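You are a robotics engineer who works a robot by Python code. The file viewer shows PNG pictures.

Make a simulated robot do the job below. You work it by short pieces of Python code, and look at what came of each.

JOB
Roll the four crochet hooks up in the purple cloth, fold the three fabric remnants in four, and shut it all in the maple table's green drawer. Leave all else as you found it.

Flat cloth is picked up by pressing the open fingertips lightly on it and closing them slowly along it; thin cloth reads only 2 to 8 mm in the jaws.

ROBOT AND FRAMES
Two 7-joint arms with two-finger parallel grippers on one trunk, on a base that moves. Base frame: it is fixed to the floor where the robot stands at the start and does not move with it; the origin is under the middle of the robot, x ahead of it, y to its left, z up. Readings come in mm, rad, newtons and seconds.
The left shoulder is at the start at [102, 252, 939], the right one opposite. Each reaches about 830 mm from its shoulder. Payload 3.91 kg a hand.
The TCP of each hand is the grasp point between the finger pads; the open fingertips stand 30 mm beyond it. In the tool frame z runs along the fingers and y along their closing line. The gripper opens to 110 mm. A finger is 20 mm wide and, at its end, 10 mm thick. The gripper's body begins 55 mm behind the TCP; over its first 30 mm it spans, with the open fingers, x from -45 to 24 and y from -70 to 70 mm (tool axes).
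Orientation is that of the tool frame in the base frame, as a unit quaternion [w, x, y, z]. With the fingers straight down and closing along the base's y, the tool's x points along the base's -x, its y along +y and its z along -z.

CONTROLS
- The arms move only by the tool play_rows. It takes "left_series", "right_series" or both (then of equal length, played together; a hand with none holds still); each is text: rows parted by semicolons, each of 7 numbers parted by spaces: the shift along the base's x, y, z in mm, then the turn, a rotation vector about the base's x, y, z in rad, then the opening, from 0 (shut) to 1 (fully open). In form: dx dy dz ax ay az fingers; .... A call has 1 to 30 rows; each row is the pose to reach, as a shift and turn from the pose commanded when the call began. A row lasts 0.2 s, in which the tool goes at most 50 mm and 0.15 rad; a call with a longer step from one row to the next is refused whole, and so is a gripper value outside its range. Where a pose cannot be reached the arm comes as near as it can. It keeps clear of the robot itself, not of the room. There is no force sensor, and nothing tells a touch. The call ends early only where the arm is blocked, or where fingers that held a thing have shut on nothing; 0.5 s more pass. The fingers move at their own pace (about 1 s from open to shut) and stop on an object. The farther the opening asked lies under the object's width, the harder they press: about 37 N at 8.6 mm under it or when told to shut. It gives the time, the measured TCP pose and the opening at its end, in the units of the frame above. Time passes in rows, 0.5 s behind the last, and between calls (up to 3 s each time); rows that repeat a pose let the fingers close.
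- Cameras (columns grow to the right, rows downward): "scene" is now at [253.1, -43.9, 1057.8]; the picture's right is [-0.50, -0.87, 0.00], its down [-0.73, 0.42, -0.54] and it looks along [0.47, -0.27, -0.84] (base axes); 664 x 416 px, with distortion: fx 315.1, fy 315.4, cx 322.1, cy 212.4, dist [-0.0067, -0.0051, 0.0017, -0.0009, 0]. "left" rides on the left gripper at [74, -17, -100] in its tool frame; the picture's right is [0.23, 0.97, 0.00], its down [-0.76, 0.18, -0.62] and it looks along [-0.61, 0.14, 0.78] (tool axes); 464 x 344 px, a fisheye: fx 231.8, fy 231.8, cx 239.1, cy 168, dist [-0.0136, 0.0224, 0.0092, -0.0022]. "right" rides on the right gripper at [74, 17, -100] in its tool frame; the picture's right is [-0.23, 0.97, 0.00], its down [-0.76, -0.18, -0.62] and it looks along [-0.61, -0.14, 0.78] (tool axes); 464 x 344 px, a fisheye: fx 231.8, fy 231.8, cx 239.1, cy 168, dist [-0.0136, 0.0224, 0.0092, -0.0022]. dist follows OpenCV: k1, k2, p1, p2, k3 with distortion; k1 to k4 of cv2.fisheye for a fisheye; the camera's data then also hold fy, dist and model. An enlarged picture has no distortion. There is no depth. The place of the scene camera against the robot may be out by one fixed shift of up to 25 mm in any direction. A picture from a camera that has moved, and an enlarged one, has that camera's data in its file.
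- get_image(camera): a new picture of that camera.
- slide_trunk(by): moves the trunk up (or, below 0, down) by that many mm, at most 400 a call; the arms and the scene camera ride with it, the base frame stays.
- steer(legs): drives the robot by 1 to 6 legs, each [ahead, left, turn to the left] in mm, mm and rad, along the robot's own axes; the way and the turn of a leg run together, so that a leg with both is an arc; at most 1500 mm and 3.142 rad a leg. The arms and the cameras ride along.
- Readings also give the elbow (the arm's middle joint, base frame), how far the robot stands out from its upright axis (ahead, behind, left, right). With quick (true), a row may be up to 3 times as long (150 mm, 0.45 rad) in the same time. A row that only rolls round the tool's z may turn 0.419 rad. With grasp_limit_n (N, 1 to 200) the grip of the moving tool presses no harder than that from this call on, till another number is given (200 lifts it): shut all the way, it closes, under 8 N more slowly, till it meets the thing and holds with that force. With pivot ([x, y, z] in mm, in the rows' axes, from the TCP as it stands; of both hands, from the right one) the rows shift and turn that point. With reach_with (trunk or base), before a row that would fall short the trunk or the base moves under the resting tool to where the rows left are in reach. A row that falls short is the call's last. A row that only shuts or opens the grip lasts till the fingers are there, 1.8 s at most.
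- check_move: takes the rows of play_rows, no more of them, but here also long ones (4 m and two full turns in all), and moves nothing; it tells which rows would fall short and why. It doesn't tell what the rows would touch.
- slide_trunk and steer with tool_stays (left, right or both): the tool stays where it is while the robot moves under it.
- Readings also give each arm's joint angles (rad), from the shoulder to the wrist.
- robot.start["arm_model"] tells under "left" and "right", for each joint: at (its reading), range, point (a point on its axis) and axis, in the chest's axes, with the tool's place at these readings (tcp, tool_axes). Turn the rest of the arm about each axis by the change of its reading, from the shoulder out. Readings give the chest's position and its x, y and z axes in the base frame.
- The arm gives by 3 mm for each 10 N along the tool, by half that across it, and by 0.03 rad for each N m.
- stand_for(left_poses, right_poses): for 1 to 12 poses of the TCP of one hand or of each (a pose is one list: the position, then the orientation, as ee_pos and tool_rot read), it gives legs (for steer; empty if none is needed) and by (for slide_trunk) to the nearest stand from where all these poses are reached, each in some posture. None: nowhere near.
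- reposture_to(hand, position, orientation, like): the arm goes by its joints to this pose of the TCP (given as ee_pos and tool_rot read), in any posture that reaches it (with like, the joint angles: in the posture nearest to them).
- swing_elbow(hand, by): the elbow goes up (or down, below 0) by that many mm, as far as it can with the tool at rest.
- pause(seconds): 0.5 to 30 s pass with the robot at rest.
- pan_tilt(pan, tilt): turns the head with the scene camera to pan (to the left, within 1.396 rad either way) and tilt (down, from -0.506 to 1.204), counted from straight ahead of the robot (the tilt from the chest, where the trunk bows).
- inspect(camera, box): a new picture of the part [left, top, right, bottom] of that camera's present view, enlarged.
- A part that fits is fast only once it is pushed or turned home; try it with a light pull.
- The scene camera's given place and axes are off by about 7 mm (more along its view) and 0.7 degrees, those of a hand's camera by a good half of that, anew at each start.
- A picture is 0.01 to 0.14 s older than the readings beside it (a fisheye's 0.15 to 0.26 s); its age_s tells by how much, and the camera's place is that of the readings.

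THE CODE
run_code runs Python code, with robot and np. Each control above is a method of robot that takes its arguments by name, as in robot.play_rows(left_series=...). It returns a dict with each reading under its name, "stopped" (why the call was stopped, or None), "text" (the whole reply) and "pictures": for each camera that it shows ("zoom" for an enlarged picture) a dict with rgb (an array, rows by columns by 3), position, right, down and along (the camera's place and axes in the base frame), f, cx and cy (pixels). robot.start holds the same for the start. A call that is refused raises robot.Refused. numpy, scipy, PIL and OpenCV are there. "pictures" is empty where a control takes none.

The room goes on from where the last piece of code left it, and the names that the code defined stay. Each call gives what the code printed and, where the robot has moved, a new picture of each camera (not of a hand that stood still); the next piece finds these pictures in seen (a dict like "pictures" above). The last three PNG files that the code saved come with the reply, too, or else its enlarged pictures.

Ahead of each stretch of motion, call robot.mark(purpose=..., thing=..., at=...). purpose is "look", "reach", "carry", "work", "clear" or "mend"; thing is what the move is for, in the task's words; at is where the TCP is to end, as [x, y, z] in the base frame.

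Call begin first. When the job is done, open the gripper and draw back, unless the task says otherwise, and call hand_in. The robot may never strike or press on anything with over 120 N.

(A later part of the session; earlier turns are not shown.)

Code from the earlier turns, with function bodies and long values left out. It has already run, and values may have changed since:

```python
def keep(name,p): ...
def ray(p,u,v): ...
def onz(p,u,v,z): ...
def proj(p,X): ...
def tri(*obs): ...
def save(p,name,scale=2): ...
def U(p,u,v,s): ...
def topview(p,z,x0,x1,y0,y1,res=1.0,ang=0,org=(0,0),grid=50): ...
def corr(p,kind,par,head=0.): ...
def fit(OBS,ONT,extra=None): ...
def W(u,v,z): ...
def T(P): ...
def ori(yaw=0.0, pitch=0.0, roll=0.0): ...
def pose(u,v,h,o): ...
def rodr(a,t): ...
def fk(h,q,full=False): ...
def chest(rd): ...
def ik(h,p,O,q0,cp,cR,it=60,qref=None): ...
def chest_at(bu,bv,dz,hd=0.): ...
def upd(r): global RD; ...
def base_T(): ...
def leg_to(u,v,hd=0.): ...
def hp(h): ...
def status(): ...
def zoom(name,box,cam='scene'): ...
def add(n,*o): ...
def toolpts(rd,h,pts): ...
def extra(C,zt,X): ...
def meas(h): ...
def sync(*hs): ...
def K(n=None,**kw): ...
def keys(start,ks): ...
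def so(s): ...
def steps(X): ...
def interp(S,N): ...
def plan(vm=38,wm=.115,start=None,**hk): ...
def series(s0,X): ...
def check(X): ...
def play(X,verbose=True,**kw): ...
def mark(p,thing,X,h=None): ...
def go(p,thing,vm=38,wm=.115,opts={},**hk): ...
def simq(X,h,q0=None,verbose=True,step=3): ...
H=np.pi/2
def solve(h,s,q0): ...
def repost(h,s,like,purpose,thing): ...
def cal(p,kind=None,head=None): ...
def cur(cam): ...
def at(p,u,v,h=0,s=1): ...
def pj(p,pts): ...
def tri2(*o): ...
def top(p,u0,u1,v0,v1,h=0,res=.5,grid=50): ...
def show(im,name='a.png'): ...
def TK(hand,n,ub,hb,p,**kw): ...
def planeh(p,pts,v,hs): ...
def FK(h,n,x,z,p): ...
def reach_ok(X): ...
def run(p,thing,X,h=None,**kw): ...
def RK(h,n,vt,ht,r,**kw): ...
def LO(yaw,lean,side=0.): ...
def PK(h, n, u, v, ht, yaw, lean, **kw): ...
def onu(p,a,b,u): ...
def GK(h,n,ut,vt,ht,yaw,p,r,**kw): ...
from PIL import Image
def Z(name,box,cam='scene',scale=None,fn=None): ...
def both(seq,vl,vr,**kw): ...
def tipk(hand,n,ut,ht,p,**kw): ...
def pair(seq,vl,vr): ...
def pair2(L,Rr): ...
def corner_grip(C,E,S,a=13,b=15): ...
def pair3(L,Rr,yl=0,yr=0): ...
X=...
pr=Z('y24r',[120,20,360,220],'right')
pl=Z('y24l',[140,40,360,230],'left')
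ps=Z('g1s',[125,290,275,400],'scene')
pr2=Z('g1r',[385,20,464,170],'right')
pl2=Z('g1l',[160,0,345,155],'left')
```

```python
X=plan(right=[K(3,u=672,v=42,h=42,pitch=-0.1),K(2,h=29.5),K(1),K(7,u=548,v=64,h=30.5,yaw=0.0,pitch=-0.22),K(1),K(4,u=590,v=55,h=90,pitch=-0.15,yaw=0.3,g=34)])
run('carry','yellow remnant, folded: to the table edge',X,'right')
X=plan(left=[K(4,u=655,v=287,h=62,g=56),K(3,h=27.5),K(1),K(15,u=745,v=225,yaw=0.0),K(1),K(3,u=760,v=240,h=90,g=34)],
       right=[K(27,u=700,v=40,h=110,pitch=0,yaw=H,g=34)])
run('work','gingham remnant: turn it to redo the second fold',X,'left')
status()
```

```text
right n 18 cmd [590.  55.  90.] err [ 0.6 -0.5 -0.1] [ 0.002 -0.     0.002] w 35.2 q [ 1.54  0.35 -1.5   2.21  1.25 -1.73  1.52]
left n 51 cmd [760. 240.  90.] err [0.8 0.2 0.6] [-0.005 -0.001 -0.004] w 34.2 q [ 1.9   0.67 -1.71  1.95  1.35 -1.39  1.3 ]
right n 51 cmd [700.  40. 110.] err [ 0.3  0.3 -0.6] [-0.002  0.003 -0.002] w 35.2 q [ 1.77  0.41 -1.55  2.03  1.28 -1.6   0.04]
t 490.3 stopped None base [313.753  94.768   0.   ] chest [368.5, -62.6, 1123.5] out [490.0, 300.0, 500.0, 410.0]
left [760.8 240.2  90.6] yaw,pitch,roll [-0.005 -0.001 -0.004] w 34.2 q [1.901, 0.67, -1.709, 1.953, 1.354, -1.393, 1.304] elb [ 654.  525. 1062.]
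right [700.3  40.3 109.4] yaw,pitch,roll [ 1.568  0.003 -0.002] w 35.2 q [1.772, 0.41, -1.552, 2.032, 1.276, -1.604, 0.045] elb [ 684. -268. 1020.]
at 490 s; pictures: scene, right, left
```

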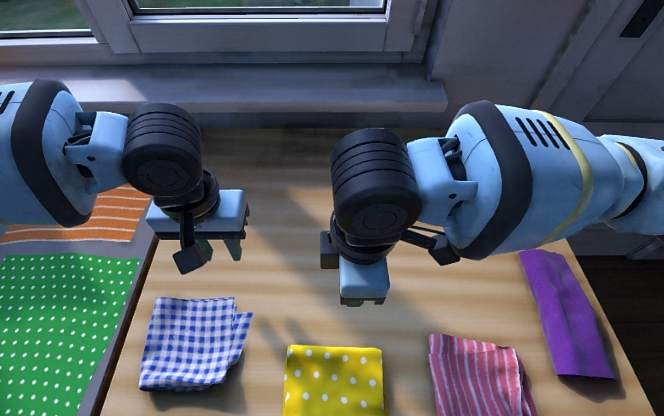

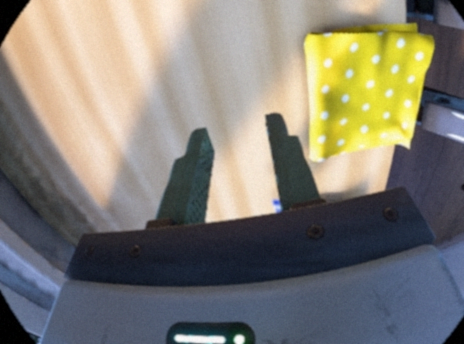

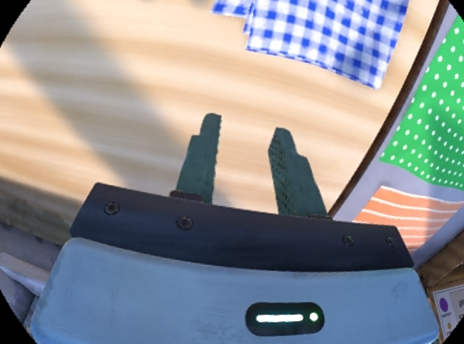

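```python
X=plan(left=[K(12,u=660,v=284,h=66,yaw=-H,g=56),K(3,u=655,v=287,h=23),K(1)])
run('work','gingham remnant: turn it to redo the second fold',X,'left')
m=meas('left'); print(m)
status()
```

```text
left n 24 cmd [655. 287.  23.] err [ 0.4 -0.5  3.6] [0.002 0.002 0.003] w 55.2 q [ 1.85  0.84 -1.97  2.25  1.08 -1.25 -0.05]
[655.435 286.475  26.6    -1.569   0.002   0.003  55.2  ]
t 495.3 stopped None base [313.713  94.86    0.   ] chest [367.9, -62.6, 1122.9] out [450.0, 300.0, 560.0, 410.0]
left [655.4 286.5  26.6] yaw,pitch,roll [-1.569  0.002  0.003] w 55.2 q [1.854, 0.841, -1.967, 2.251, 1.082, -1.25, -0.051] elb [ 614.  570. 1049.]
right [699.7  39.9 109.9] yaw,pitch,roll [ 1.568  0.006 -0.002] w 35.2 q [1.773, 0.41, -1.55, 2.032, 1.278, -1.606, 0.045] elb [ 684. -268. 1020.]
at 495 s; pictures: scene, left
```

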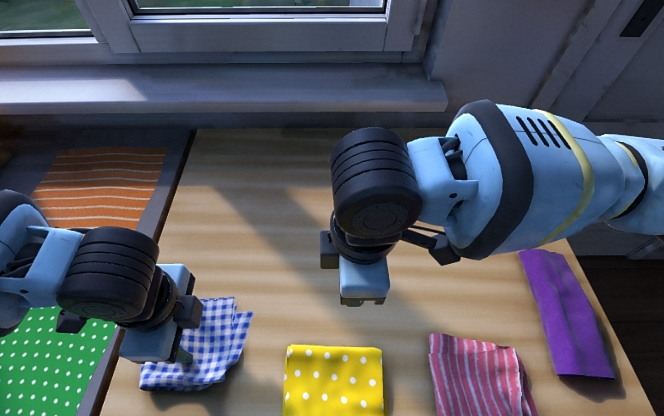

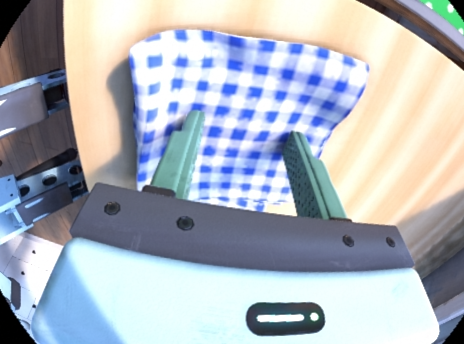

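```python
X=plan(left=[K(1,h=24),K(15,u=752,v=220,yaw=0.0),K(1),K(3,u=765,v=235,h=85,g=34),K(10,u=800,v=275,h=85,yaw=-1.2),K(3,u=803,v=280,h=78,yaw=-H,g=30)],
       right=[K(20,u=740,v=40,h=110),K(13,u=800,v=150,h=88,g=30)])
run('work','gingham remnant: turn it to redo the second fold',X,'left')
status()
pl=Z('g2l',[110,20,330,220],'left'); pr=Z('g2r',[150,20,370,220],'right')
Image.fromarray(pl['rgb']).resize((928,928),Image.BICUBIC).save('zl.png')
Image.fromarray(pr['rgb']).resize((928,928),Image.BICUBIC).save('zr.png')
ps=Z('g2s',[160,210,320,330],'scene')
Image.fromarray(ps['rgb']).resize((1328,830),Image.BICUBIC).save('zs.png')
```

```text
CHECK: left hand would fall short: row 20 (row 20: the arm would meet the other arm; short by 3.0 mm and 0.035 rad; another posture of the arm reaches the last pose; with reach_with the robot looks for a place from which the rows are in reach)
Traceback (most recent call last):
  File "code194", line 3, in <module>
    run('work','gingham remnant: turn it to redo the second fold',X,'left')
    ~~~^^^^^^^^^^^^^^^^^^^^^^^^^^^^^^^^^^^^^^^^^^^^^^^^^^^^^^^^^^^^^^^^^^^^
  File "code64", line 11, in run
    if not reach_ok(X): raise SystemExit('not played')
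                        ^^^^^^^^^^^^^^^^^^^^^^^^^^^^^^
SystemExit: not played
at 495 s; pictures: scene
```

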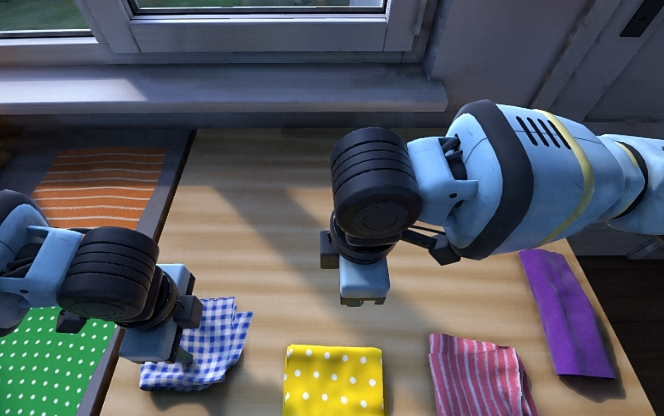

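```python
X=plan(left=[K(1,h=24),K(15,u=752,v=220,yaw=0.0),K(1),K(3,u=765,v=245,h=85,g=34),K(10,u=800,v=285,h=85,yaw=-1.3),K(3,u=803,v=283,h=80,yaw=-H,g=30)],
       right=[K(20,u=740,v=40,h=110),K(9,u=785,v=85,h=100,g=30),K(4,u=800,v=145,h=90)])
run('work','gingham remnant: turn it to redo the second fold',X,'left')
status()
pl=Z('g2l',[110,20,330,220],'left'); pr=Z('g2r',[150,20,370,220],'right')
Image.fromarray(pl['rgb']).resize((928,928),Image.BICUBIC).save('zl.png')
Image.fromarray(pr['rgb']).resize((928,928),Image.BICUBIC).save('zr.png')
ps=Z('g2s',[160,210,320,330],'scene')
Image.fromarray(ps['rgb']).resize((1328,830),Image.BICUBIC).save('zs.png')
```

```text
left n 58 cmd [803. 283.  80.] err [ 0.2  0.2 -0.2] [ 0.002 -0.006  0.002] w 31.2 q [ 1.9   0.72 -1.71  1.8   1.38 -1.35 -0.46]
right n 58 cmd [800. 145.  90.] err [ 0.2 -0.  -0.6] [-0.002  0.002 -0.004] w 29.2 q [ 1.79  0.04 -1.55  1.38  1.29 -1.53 -0.23]
t 507.6 stopped None base [313.844  94.808   0.   ] chest [368.8, -62.3, 1124.5] out [540.0, 300.0, 520.0, 310.0]
left [803.2 283.2  79.8] yaw,pitch,roll [-1.569 -0.006  0.002] w 31.2 q [1.897, 0.717, -1.714, 1.801, 1.384, -1.354, -0.457] elb [ 645.  538. 1064.]
right [800.2 145.   89.4] yaw,pitch,roll [ 1.568  0.002 -0.004] w 29.2 q [1.791, 0.04, -1.55, 1.379, 1.292, -1.529, -0.227] elb [ 702. -147. 1023.]
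at 508 s; pictures: scene, right, left, zl.png, zr.png, zs.png
```

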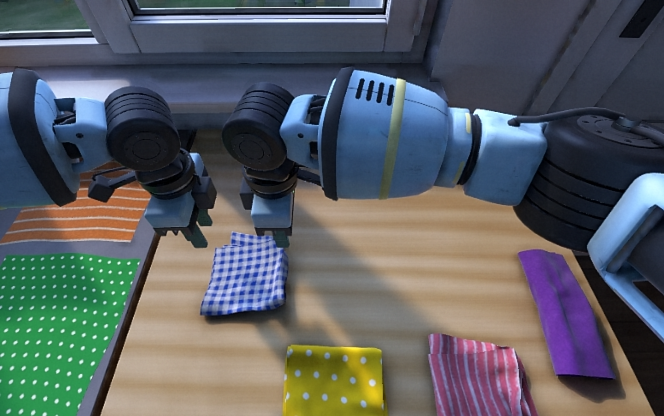

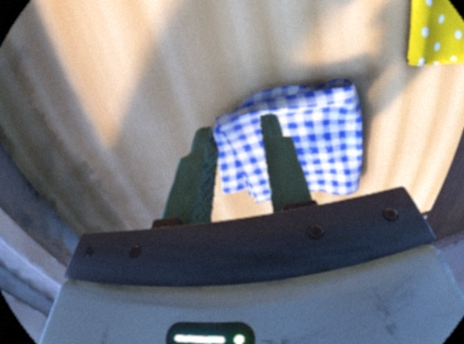

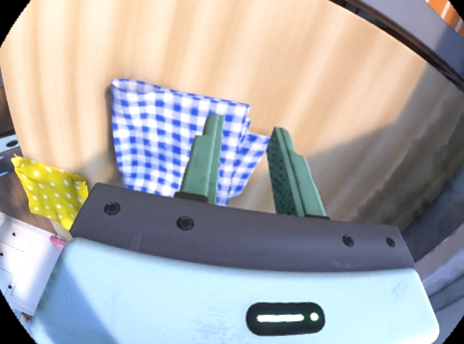

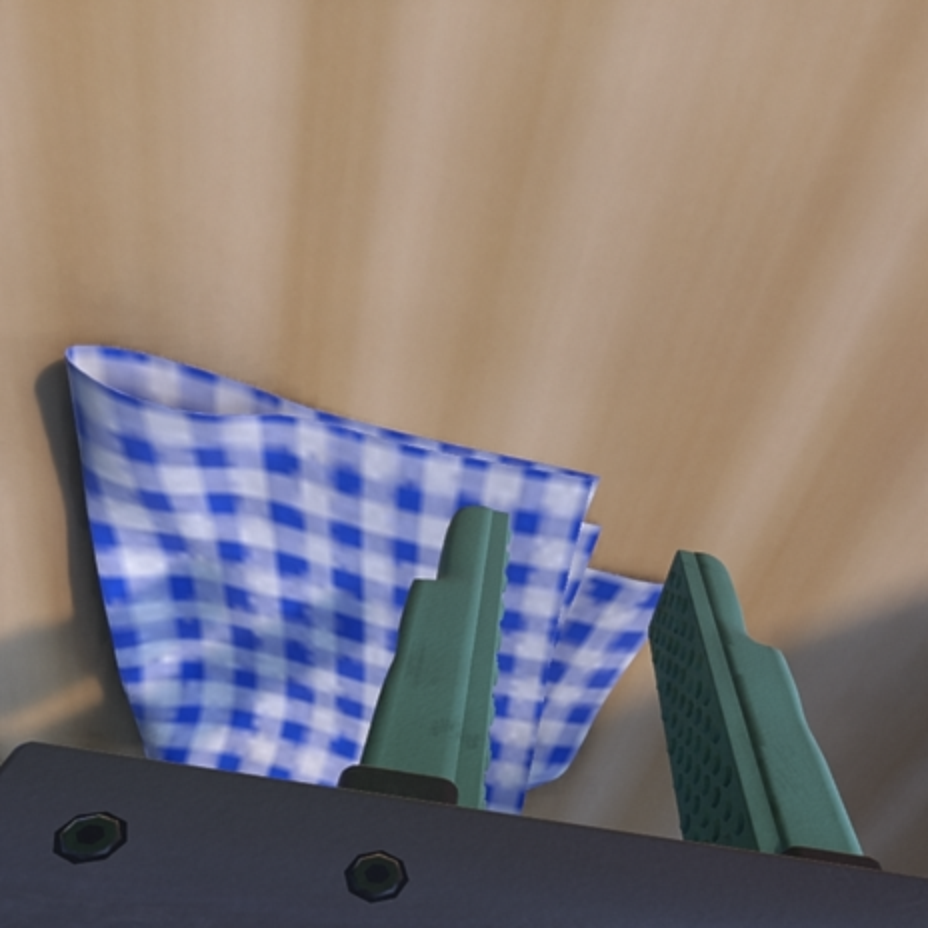

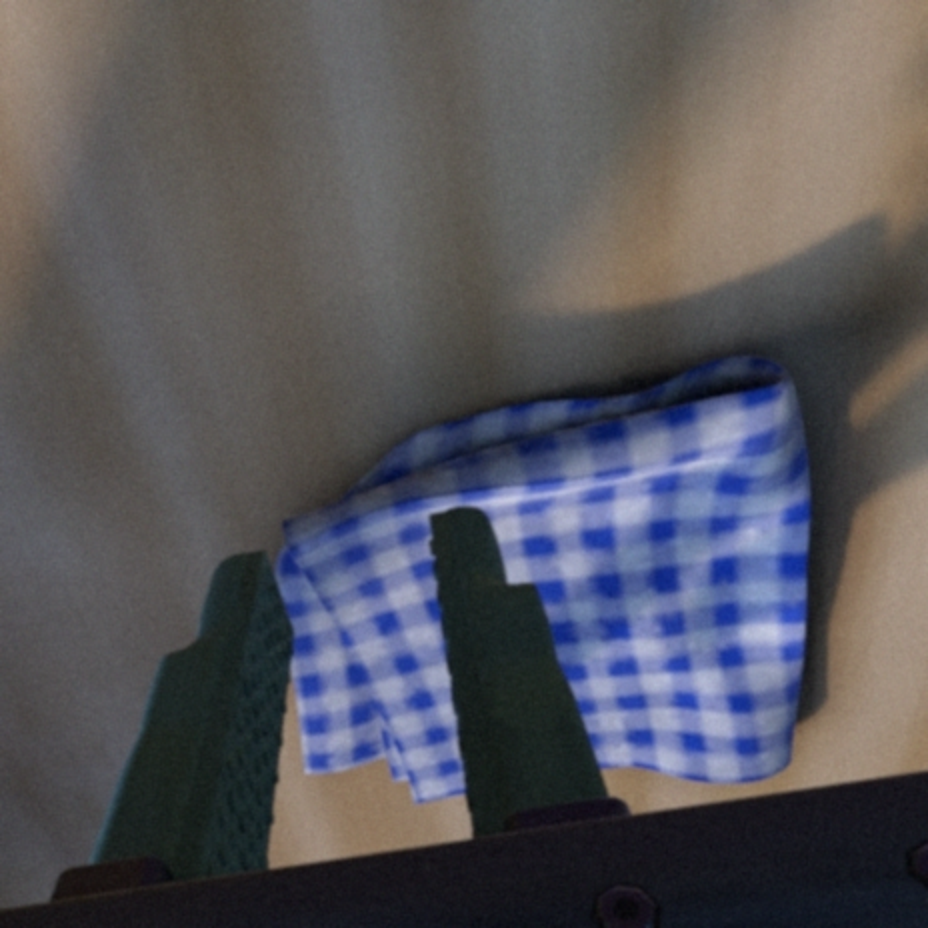

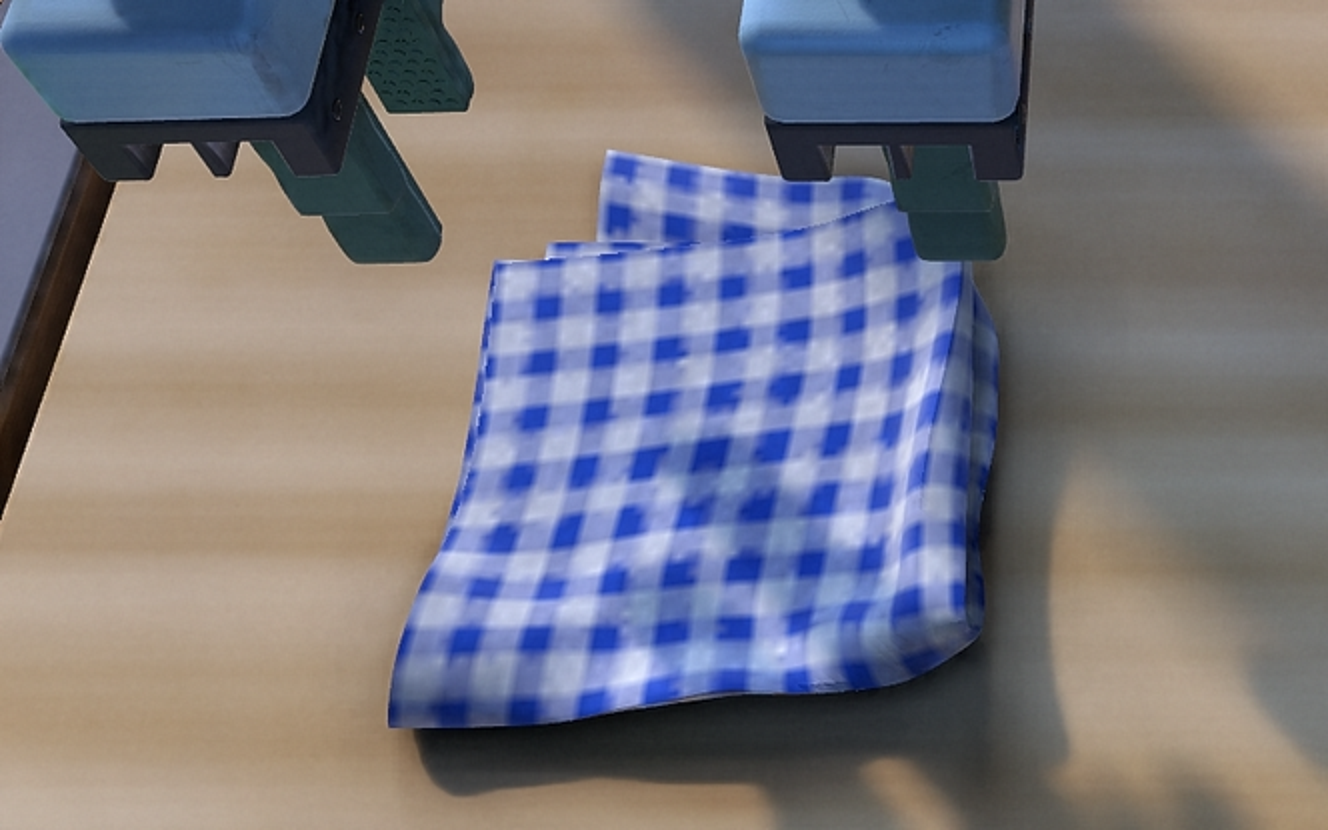

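```python
print('P2',at(pl,598/2,476/2,-2),tri2((pl,598/2,476/2),(ps,494/2,262/2)),'P3',at(pl,600/2,525/2,-2),'side',at(pl,400/2,432/2,-1),'P3side', at(pl,588/2,522/2,-2))
for h in (10,20,30): print(h,'F1c',at(pr,284/2,522/2,h),'crest',at(pr,470/2,497/2,h),'tubeLow',at(pr,470/2,450/2,h))
print('lowF1',at(pr,415/2,433/2,3),at(pr,350/2,490/2,3),'scene F1',[at(ps,968/2,262/2,h) for h in (10,20,30)])
print('closed',tri2((pr,785/2,375/2),(ps,975/2,630/2)))
print('F1c(r) with g1', tri2((pr,284/2,522/2),(pl,520/2,812/2)))
```

```text
P2 [811.1 283.3  -2. ] (array([813.2, 279. , -11.6]), array([0.8, 0.8])) P3 [815.  270.5  -2. ] side [761.7 283.6  -1. ] P3side [811.8 270.6  -2. ]
10 F1c [820.6 153.1  10. ] crest [774.7 157.6  10. ] tubeLow [772.9 146.   10. ]
20 F1c [818.4 148.7  20. ] crest [775.1 152.9  20. ] tubeLow [773.5 142.   20. ]
30 F1c [816.2 144.3  30. ] crest [775.6 148.2  30. ] tubeLow [774. 138.  30.]
lowF1 [784.7 141.6   3. ] [803.4 151.8   3. ] scene F1 [array([801.5, 149.3,  10. ]), array([795.9, 147.9,  20. ]), array([790.4, 146.5,  30. ])]
closed (array([704.5, 142.4,  14.1]), array([1.8, 1.8]))
F1c(r) with g1 (array([819.4, 157.7,  -0.8]), array([3.5, 3.5]))
at 508 s; pictures: none, as the robot has not moved
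```

```python
X=plan(right=[K(6,u=803,v=118,h=85,yaw=0.8,g=28),K(6,u=804,v=140,h=75,yaw=0.0),K(2,v=149,h=56),K(2,h=39),K(4,g=7),K(1,g=0),K(1),K(3,u=798,h=78)],
       left=[K(8,u=791,v=290,h=70,g=27),K(4,u=791,v=282,h=42),K(3,h=22.8),K(1),K(4,g=7),K(1,g=0),K(1),K(3,u=786,h=66)])
ok=reach_ok(X); print(ok)
if ok:
    run('work','gingham remnant: take the top end',X,'left',grasp_limit_n=14)
    status()
    pl=Z('g3l',[110,20,330,220],'left'); pr=Z('g3r',[130,0,370,200],'right')
    Image.fromarray(pl['rgb']).resize((928,928),Image.BICUBIC).save('zl.png')
    Image.fromarray(pr['rgb']).resize((928,928),Image.BICUBIC).save('zr.png')
```

```text
True
right n 30 cmd [798. 149.  78.] err [ 0.2 -0.7 -0.4] [0.003 0.003 0.005] w 1.8 q [ 1.67  0.03 -1.43  1.36  1.15 -1.61  1.3 ]
left n 30 cmd [786. 282.  66.] err [ 0.1  0.1 -0.4] [-0.002 -0.003 -0.001] w 0.0 q [ 1.87  0.74 -1.73  1.85  1.34 -1.34 -0.42]
t 525.4 stopped None base [313.753  94.768   0.   ] chest [368.8, -62.3, 1124.5] out [530.0, 300.0, 520.0, 310.0]
left [786.1 282.1  65.6] yaw,pitch,roll [-1.573 -0.003 -0.001] w 0.0 q [1.868, 0.735, -1.73, 1.854, 1.34, -1.335, -0.417] elb [ 640.  543. 1056.]
right [798.2 148.3  77.6] yaw,pitch,roll [0.003 0.003 0.005] w 1.8 q [1.674, 0.026, -1.429, 1.365, 1.154, -1.606, 1.3] elb [ 690. -142.  990.]
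at 526 s; pictures: scene, right, left, zl.png, zr.png
```

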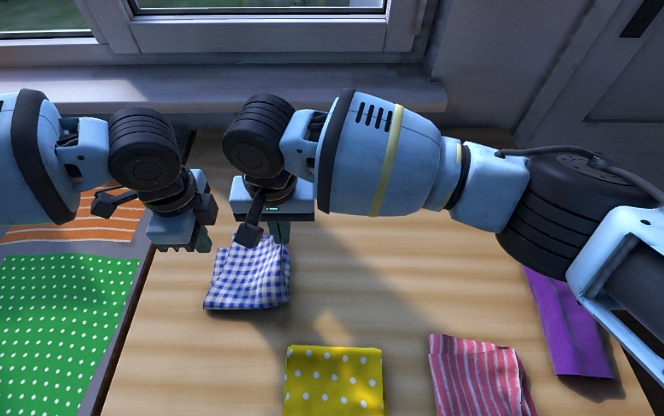

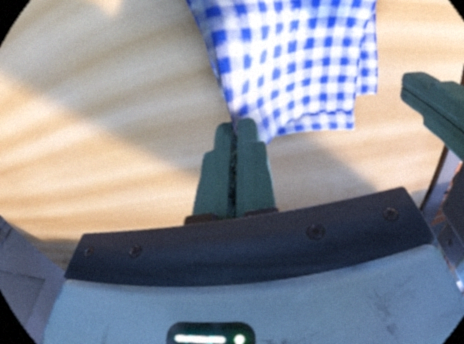

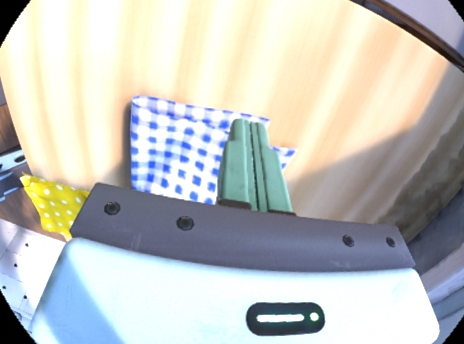

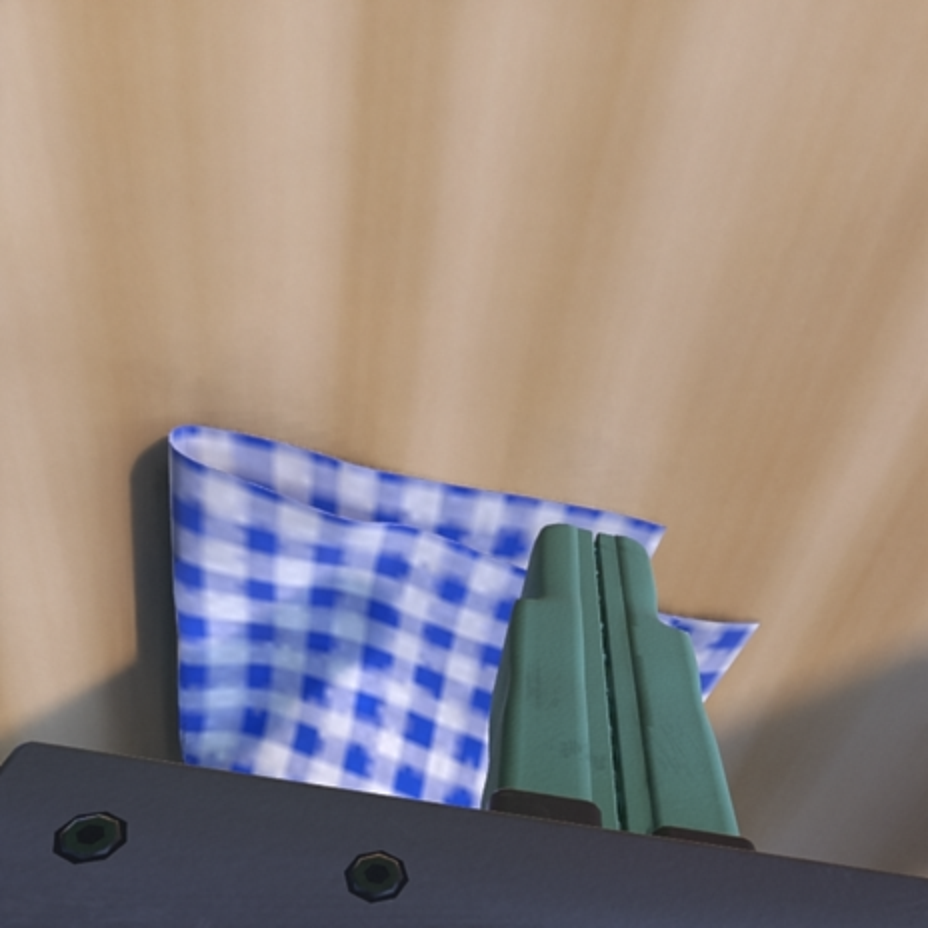

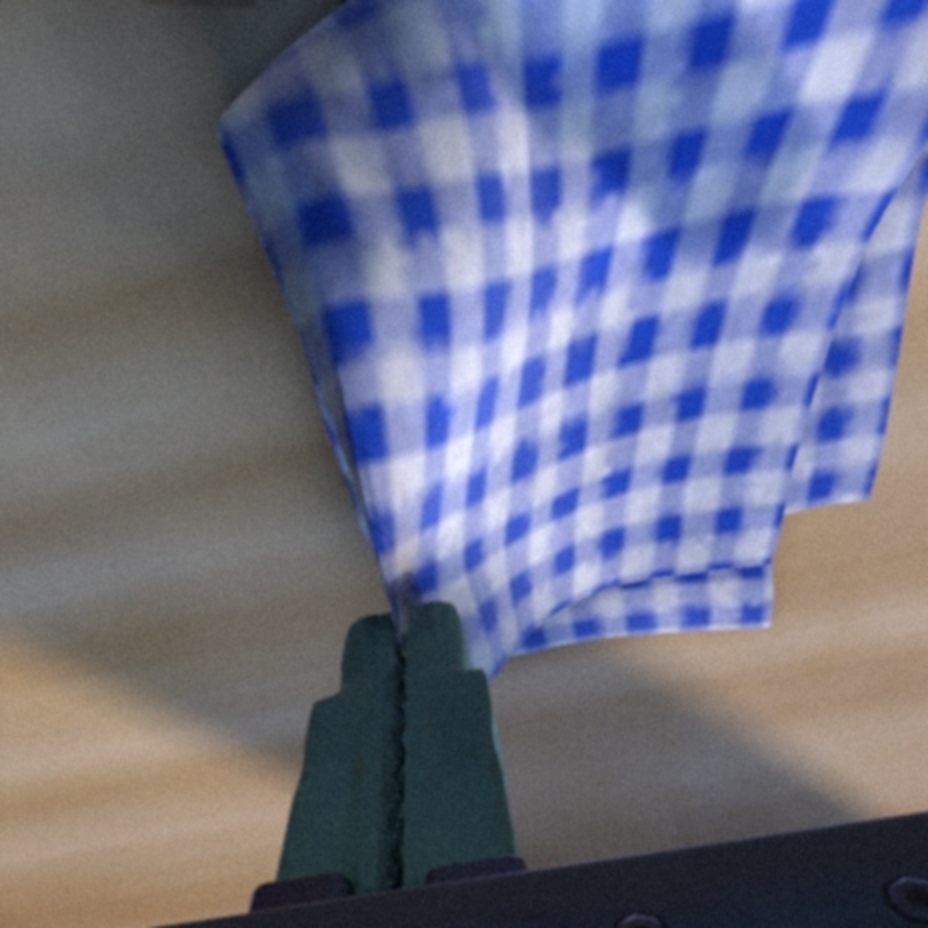

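```python
pr2=Z('g4r',[315,55,395,145],'right')
Image.fromarray(pr2['rgb']).resize((928,928),Image.BICUBIC).save('zr.png')
ps=Z('g4s',[190,225,300,320],'scene')
Image.fromarray(ps['rgb']).resize((1328,830),Image.BICUBIC).save('zs.png')
print('L: c1',at(pl,665/2,527/2,-2),'c2',at(pl,758/2,623/2,-2),'R: c1',at(pr,870/2,497/2,0),'top',at(pr,770/2,567/2,2),'c2',at(pr,770/2,625/2,0))
```

```text
L: c1 [811.3 278.9  -2. ] c2 [843.7 257.9  -2. ] R: c1 [810.7 268.3  -0. ] top [823.5 244.    2. ] c2 [843.5 246.7  -0. ]
at 526 s; pictures: zr.png, zs.png
```

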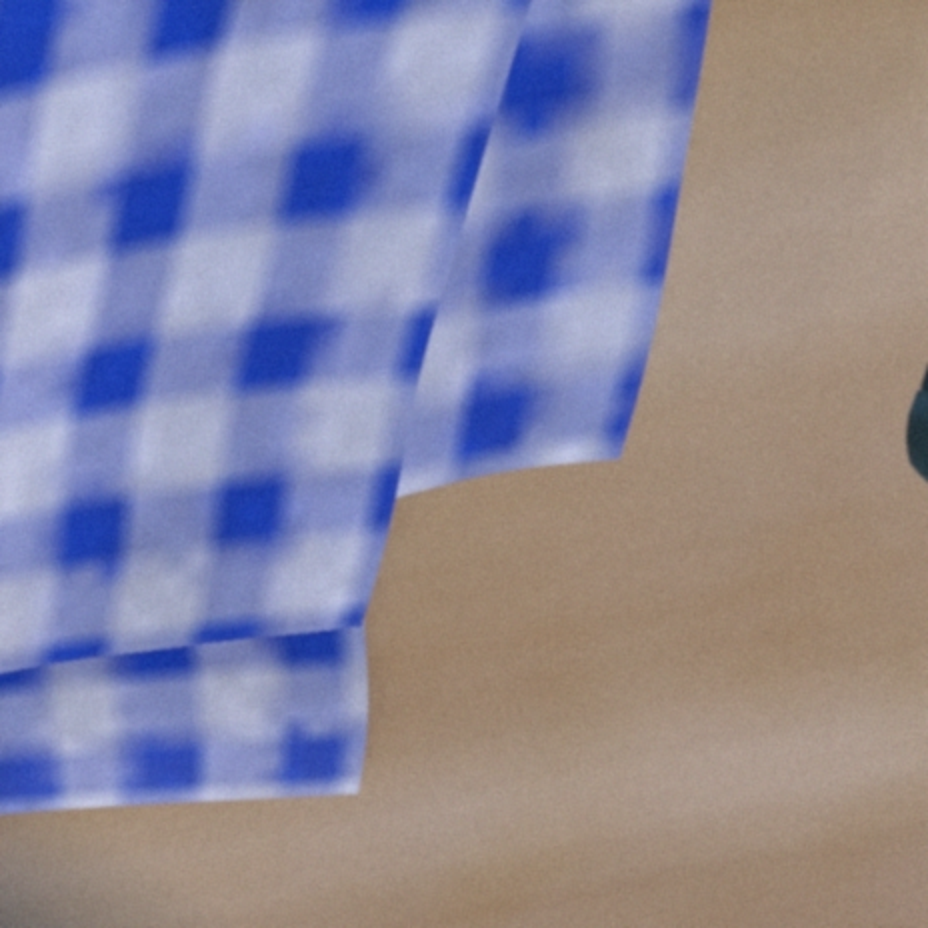

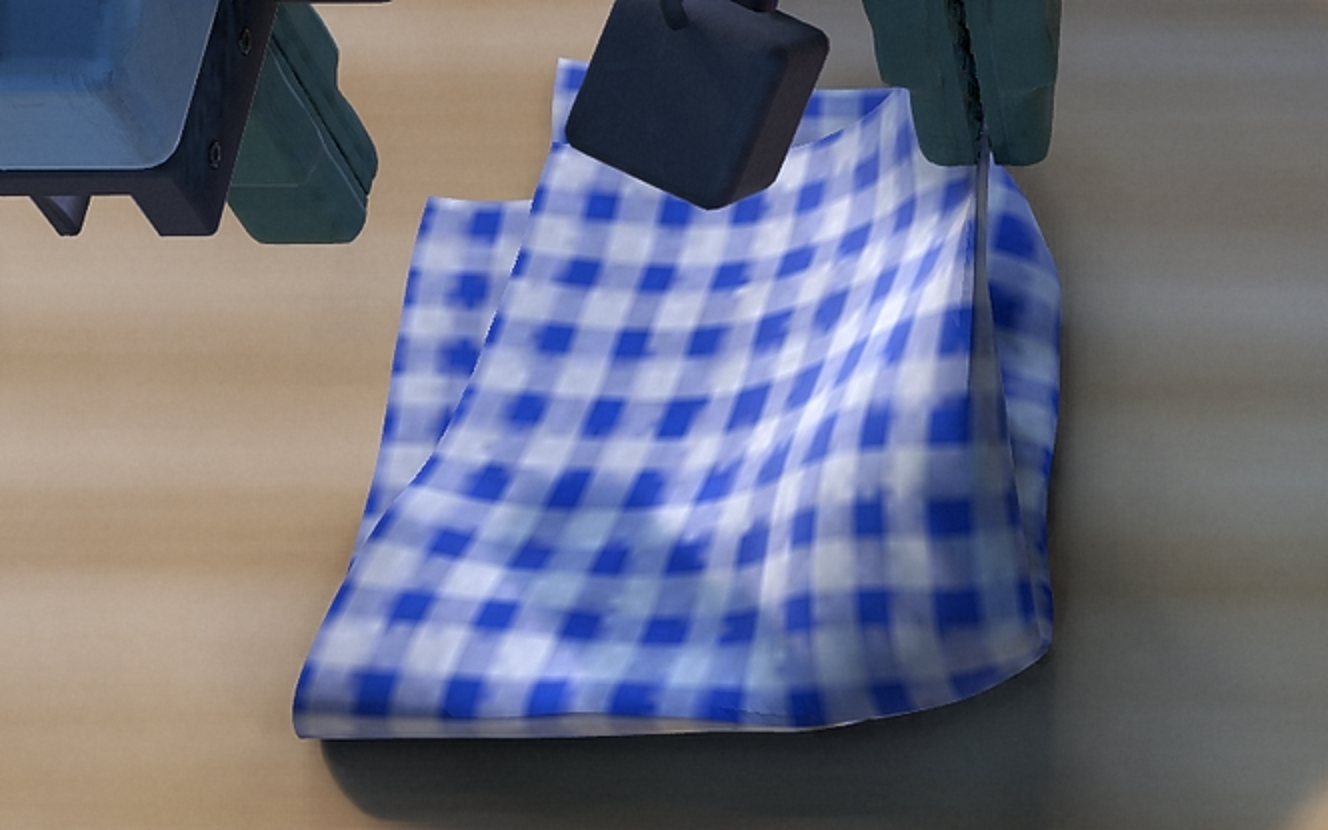

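```python
X=plan(right=[GK('right',5,803,172,14,0.12,0,0.28)],left=[K(5,u=788,v=306,h=66,g=27)])
run('mend','gingham remnant: bring its top corner clear',X,'right')
status()
pl=Z('g5l',[130,40,330,220],'left'); pr=Z('g5r',[280,20,420,170],'right')
Image.fromarray(pl['rgb']).resize((928,928),Image.BICUBIC).save('zl.png')
Image.fromarray(pr['rgb']).resize((928,928),Image.BICUBIC).save('zr.png')
ps=Z('g5s',[180,220,300,325],'scene')
Image.fromarray(ps['rgb']).resize((1328,830),Image.BICUBIC).save('zs.png')
```

```text
right n 5 cmd [803.  163.7  41.2] err [ 1.1  0.4 -0.4] [ 0.     0.    -0.003] w 1.8 q [ 1.55  0.1  -1.38  1.38  1.13 -1.33  1.09]
left n 5 cmd [788. 306.  66.] err [ 0.5 -0.3  0.1] [-0.002 -0.003 -0.001] w 27.0 q [ 1.87  0.79 -1.72  1.85  1.35 -1.33 -0.47]
t 526.9 stopped None base [313.753  94.768   0.   ] chest [368.8, -62.3, 1124.5] out [540.0, 300.0, 540.0, 320.0]
left [788.5 305.7  66.1] yaw,pitch,roll [-1.573 -0.003 -0.001] w 27.0 q [1.866, 0.791, -1.724, 1.854, 1.347, -1.33, -0.473] elb [ 629.  557. 1059.]
right [804.1 164.1  40.8] yaw,pitch,roll [0.12  0.    0.277] w 1.8 q [1.55, 0.103, -1.375, 1.379, 1.134, -1.333, 1.089] elb [ 674. -167.  954.]
at 527 s; pictures: scene, right, left, zl.png, zr.png, zs.png
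```

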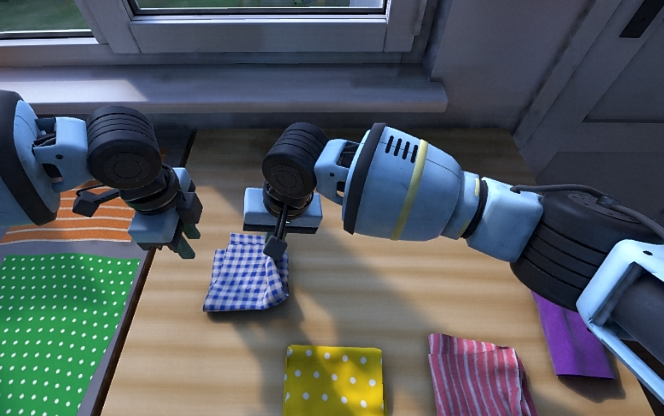

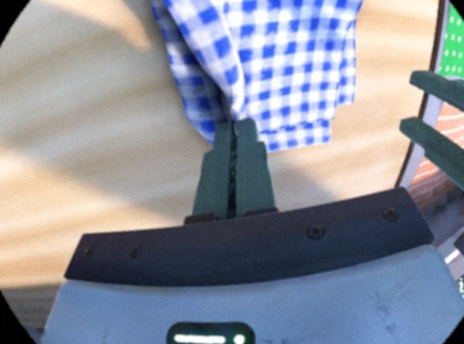

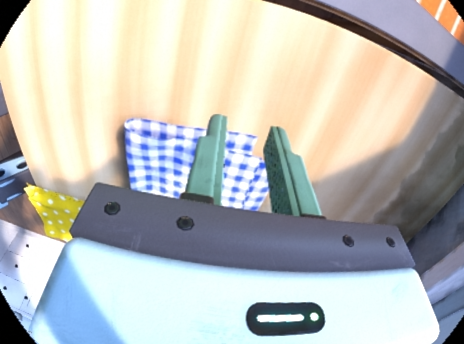

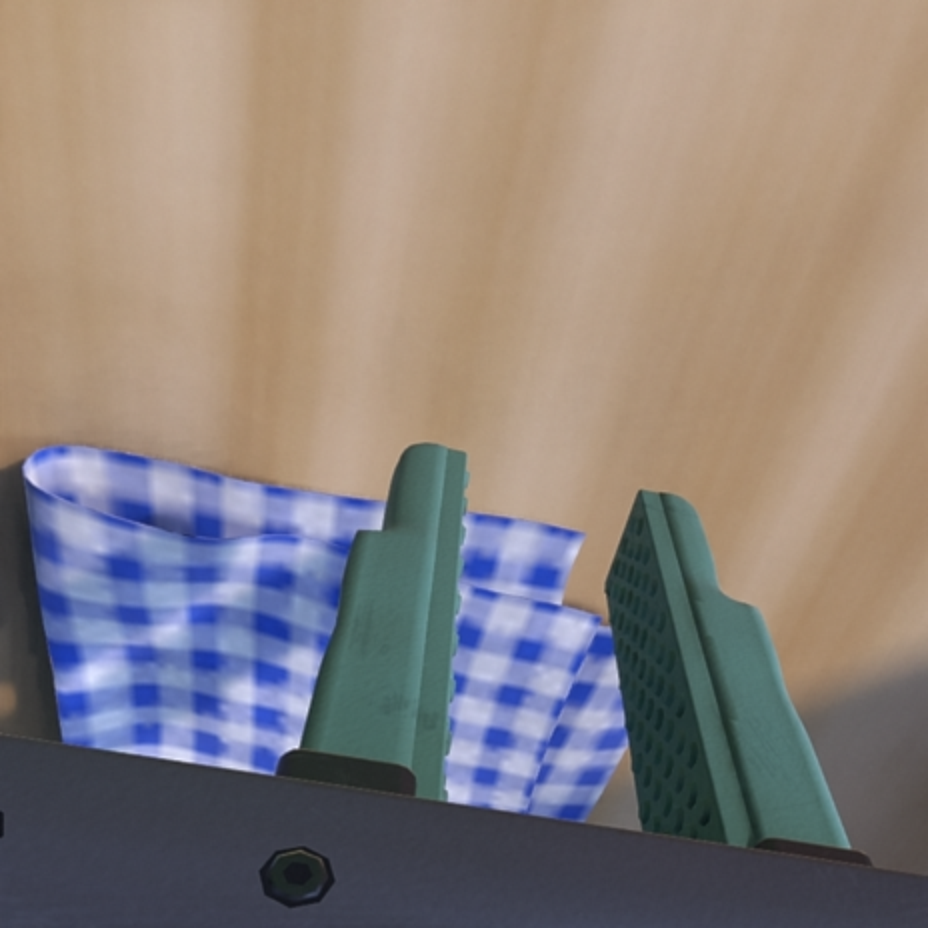

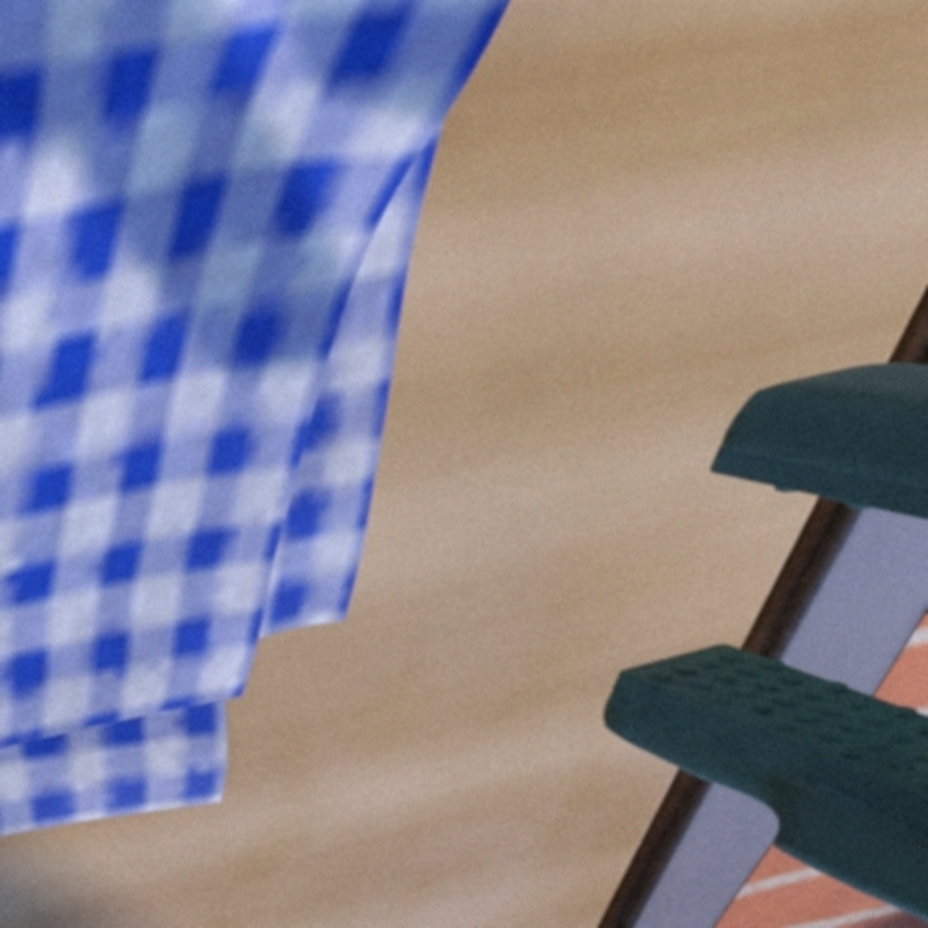

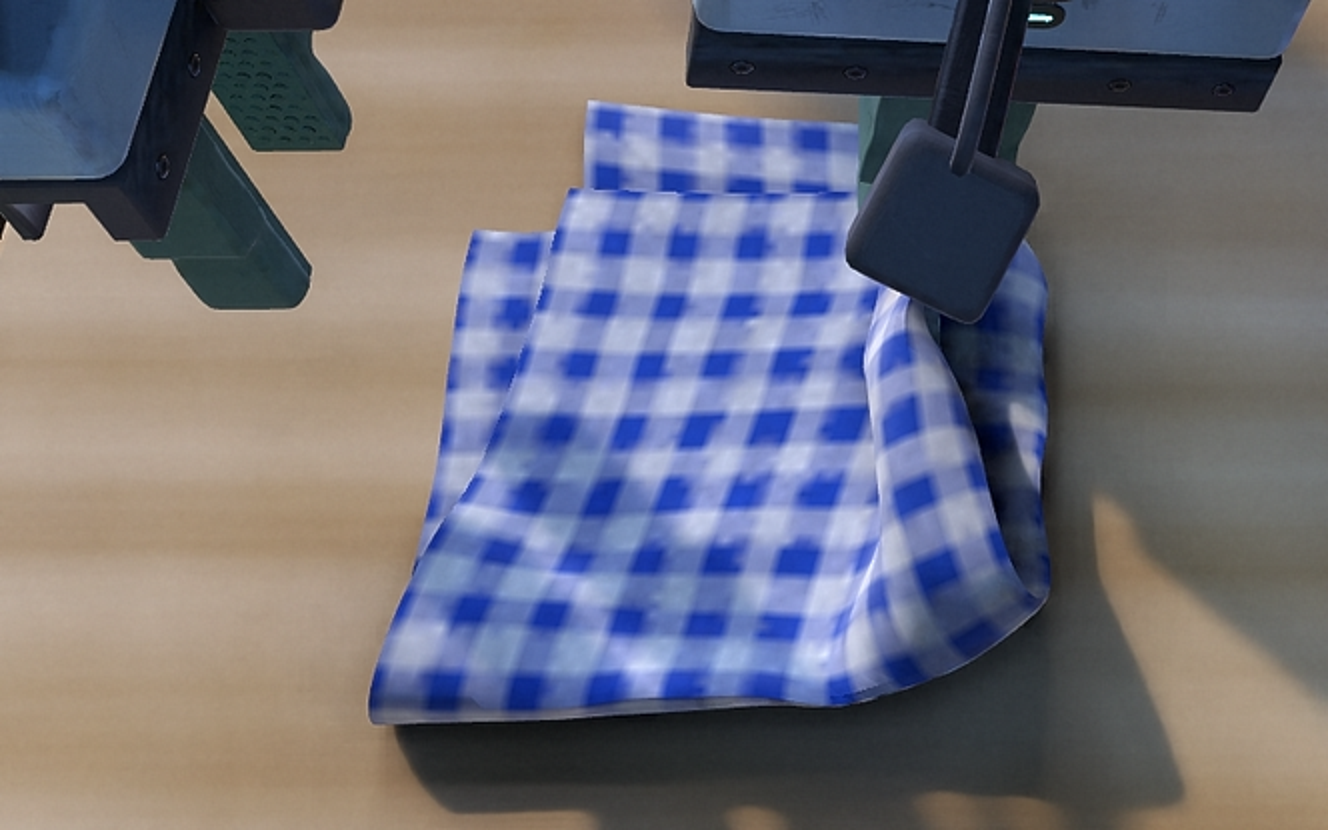

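```python
print(status())
p=cur('scene')
show(p['rgb'])
```

```text
t 526.9 stopped None base [313.753  94.768   0.   ] chest [368.8, -62.3, 1124.5] out [540.0, 300.0, 540.0, 320.0]
left [788.5 305.7  66.1] yaw,pitch,roll [-1.573 -0.003 -0.001] w 27.0 q [1.866, 0.791, -1.724, 1.854, 1.347, -1.33, -0.473] elb [ 629.  557. 1059.]
right [804.1 164.1  40.8] yaw,pitch,roll [0.12  0.    0.277] w 1.8 q [1.55, 0.103, -1.375, 1.379, 1.134, -1.333, 1.089] elb [ 674. -167.  954.]
None
at 527 s; pictures: a.png
```

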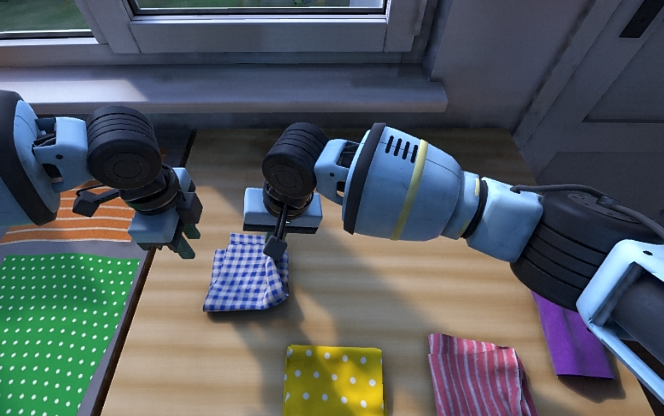

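```python
ps=Z('s1',[180,210,330,330],'scene')
pl=cur('left');pr=cur('right')
import cv2
a=cv2.resize(ps['rgb'],None,fx=2,fy=2,interpolation=cv2.INTER_CUBIC)
show(a,'a.png')
show(cv2.resize(pl['rgb'],None,fx=2,fy=2,interpolation=cv2.INTER_CUBIC),'b.png')
show(cv2.resize(pr['rgb'],None,fx=2,fy=2,interpolation=cv2.INTER_CUBIC),'c.png')
```

```text
at 527 s; pictures: a.png, b.png, c.png
```

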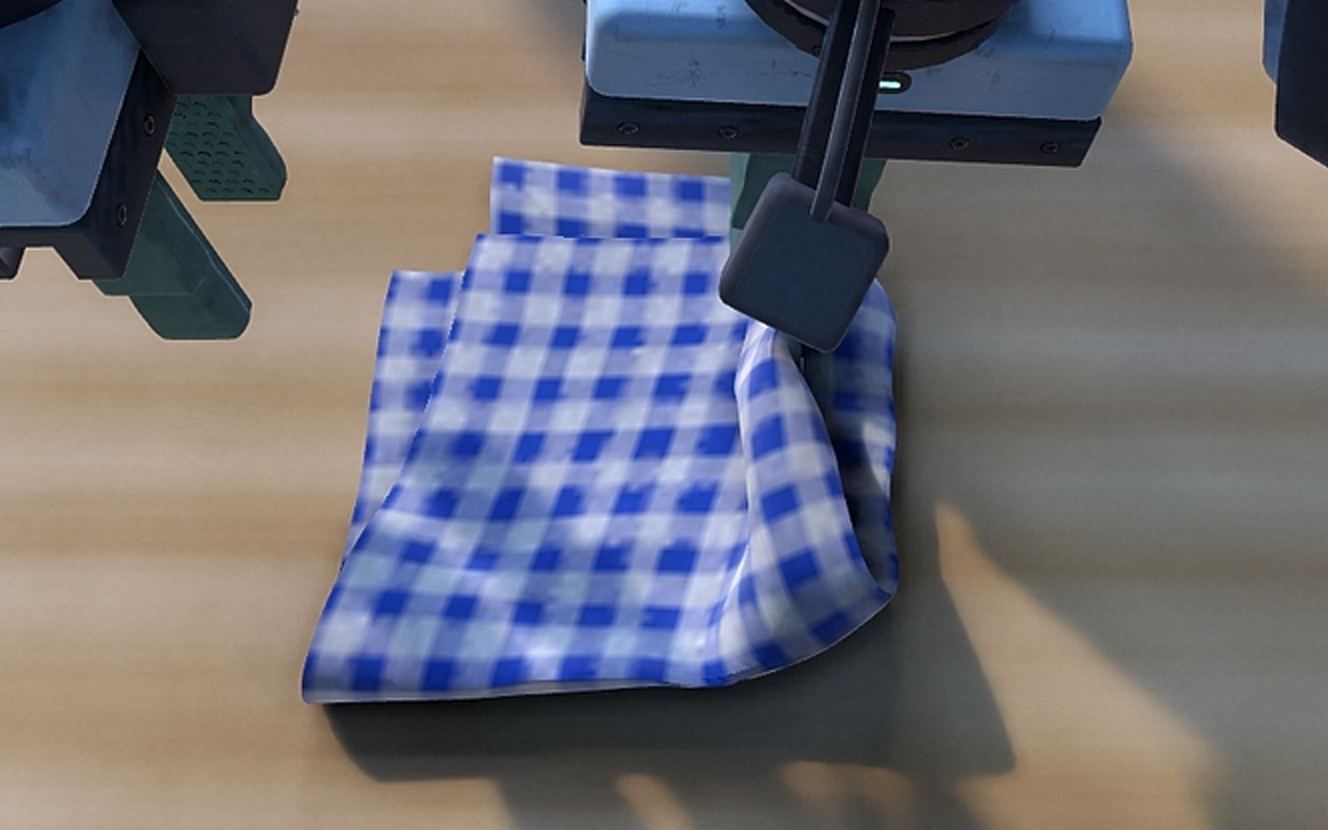

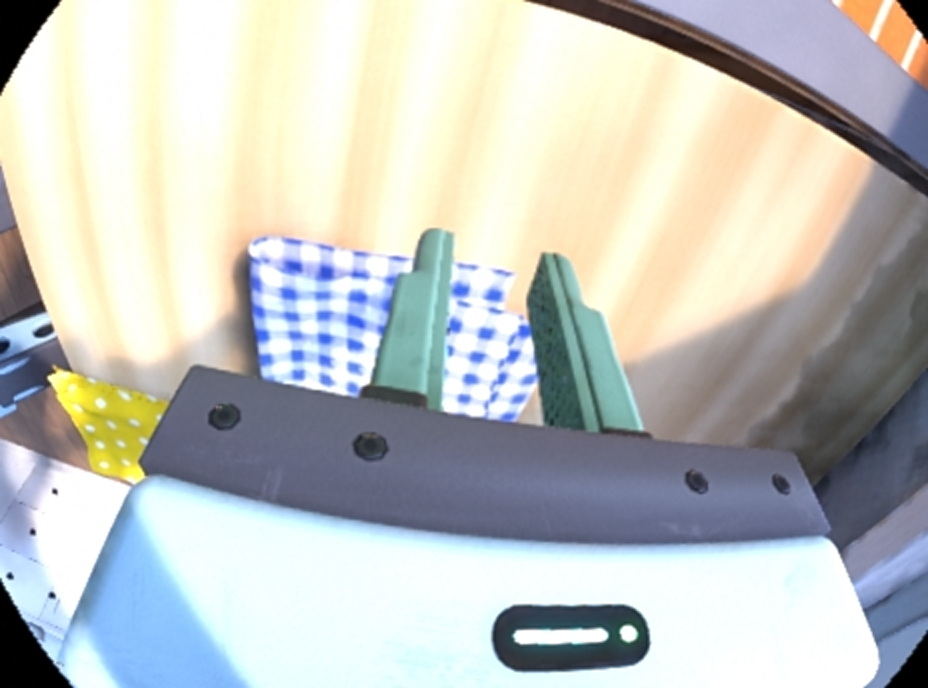

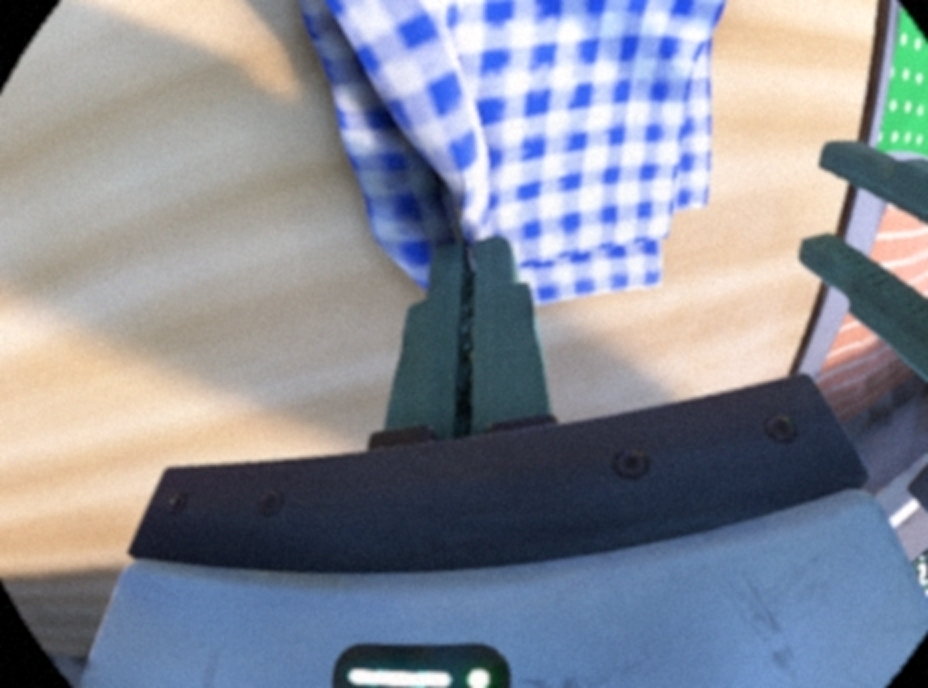

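```python
import time
for n,(x,y,h) in dict(NL=(305,695,12),P3=(390,270,2),P1=(478,235,5),P4=(495,157,1),NR=(895,590,12),Nmid=(720,683,12),FR=(895,320,6),FR2=(875,280,4)).items():
    print(n,at(ps,x/2,y/2,h))
im=top(ps,660,880,110,330,h=4,res=.25,grid=20)
show(im,'a.png')
pz=Z('r1',[150,0,400,200],'right')
show(cv2.resize(pz['rgb'],None,fx=2,fy=2,interpolation=cv2.INTER_CUBIC),'b.png')
pz2=Z('l1',[100,90,300,230],'left')
show(cv2.resize(pz2['rgb'],None,fx=2,fy=2,interpolation=cv2.INTER_CUBIC),'c.png')
```

```text
NL [690.  267.1  12. ]
P3 [804.  272.9   2. ]
P1 [812.6 250.9   5. ]
P4 [838.9 251.8   1. ]
NR [714.  135.9  12. ]
Nmid [692.4 174.1  12. ]
FR [787.  140.8   6. ]
FR2 [799.6 146.9   4. ]
at 527 s; pictures: a.png, b.png, c.png
```

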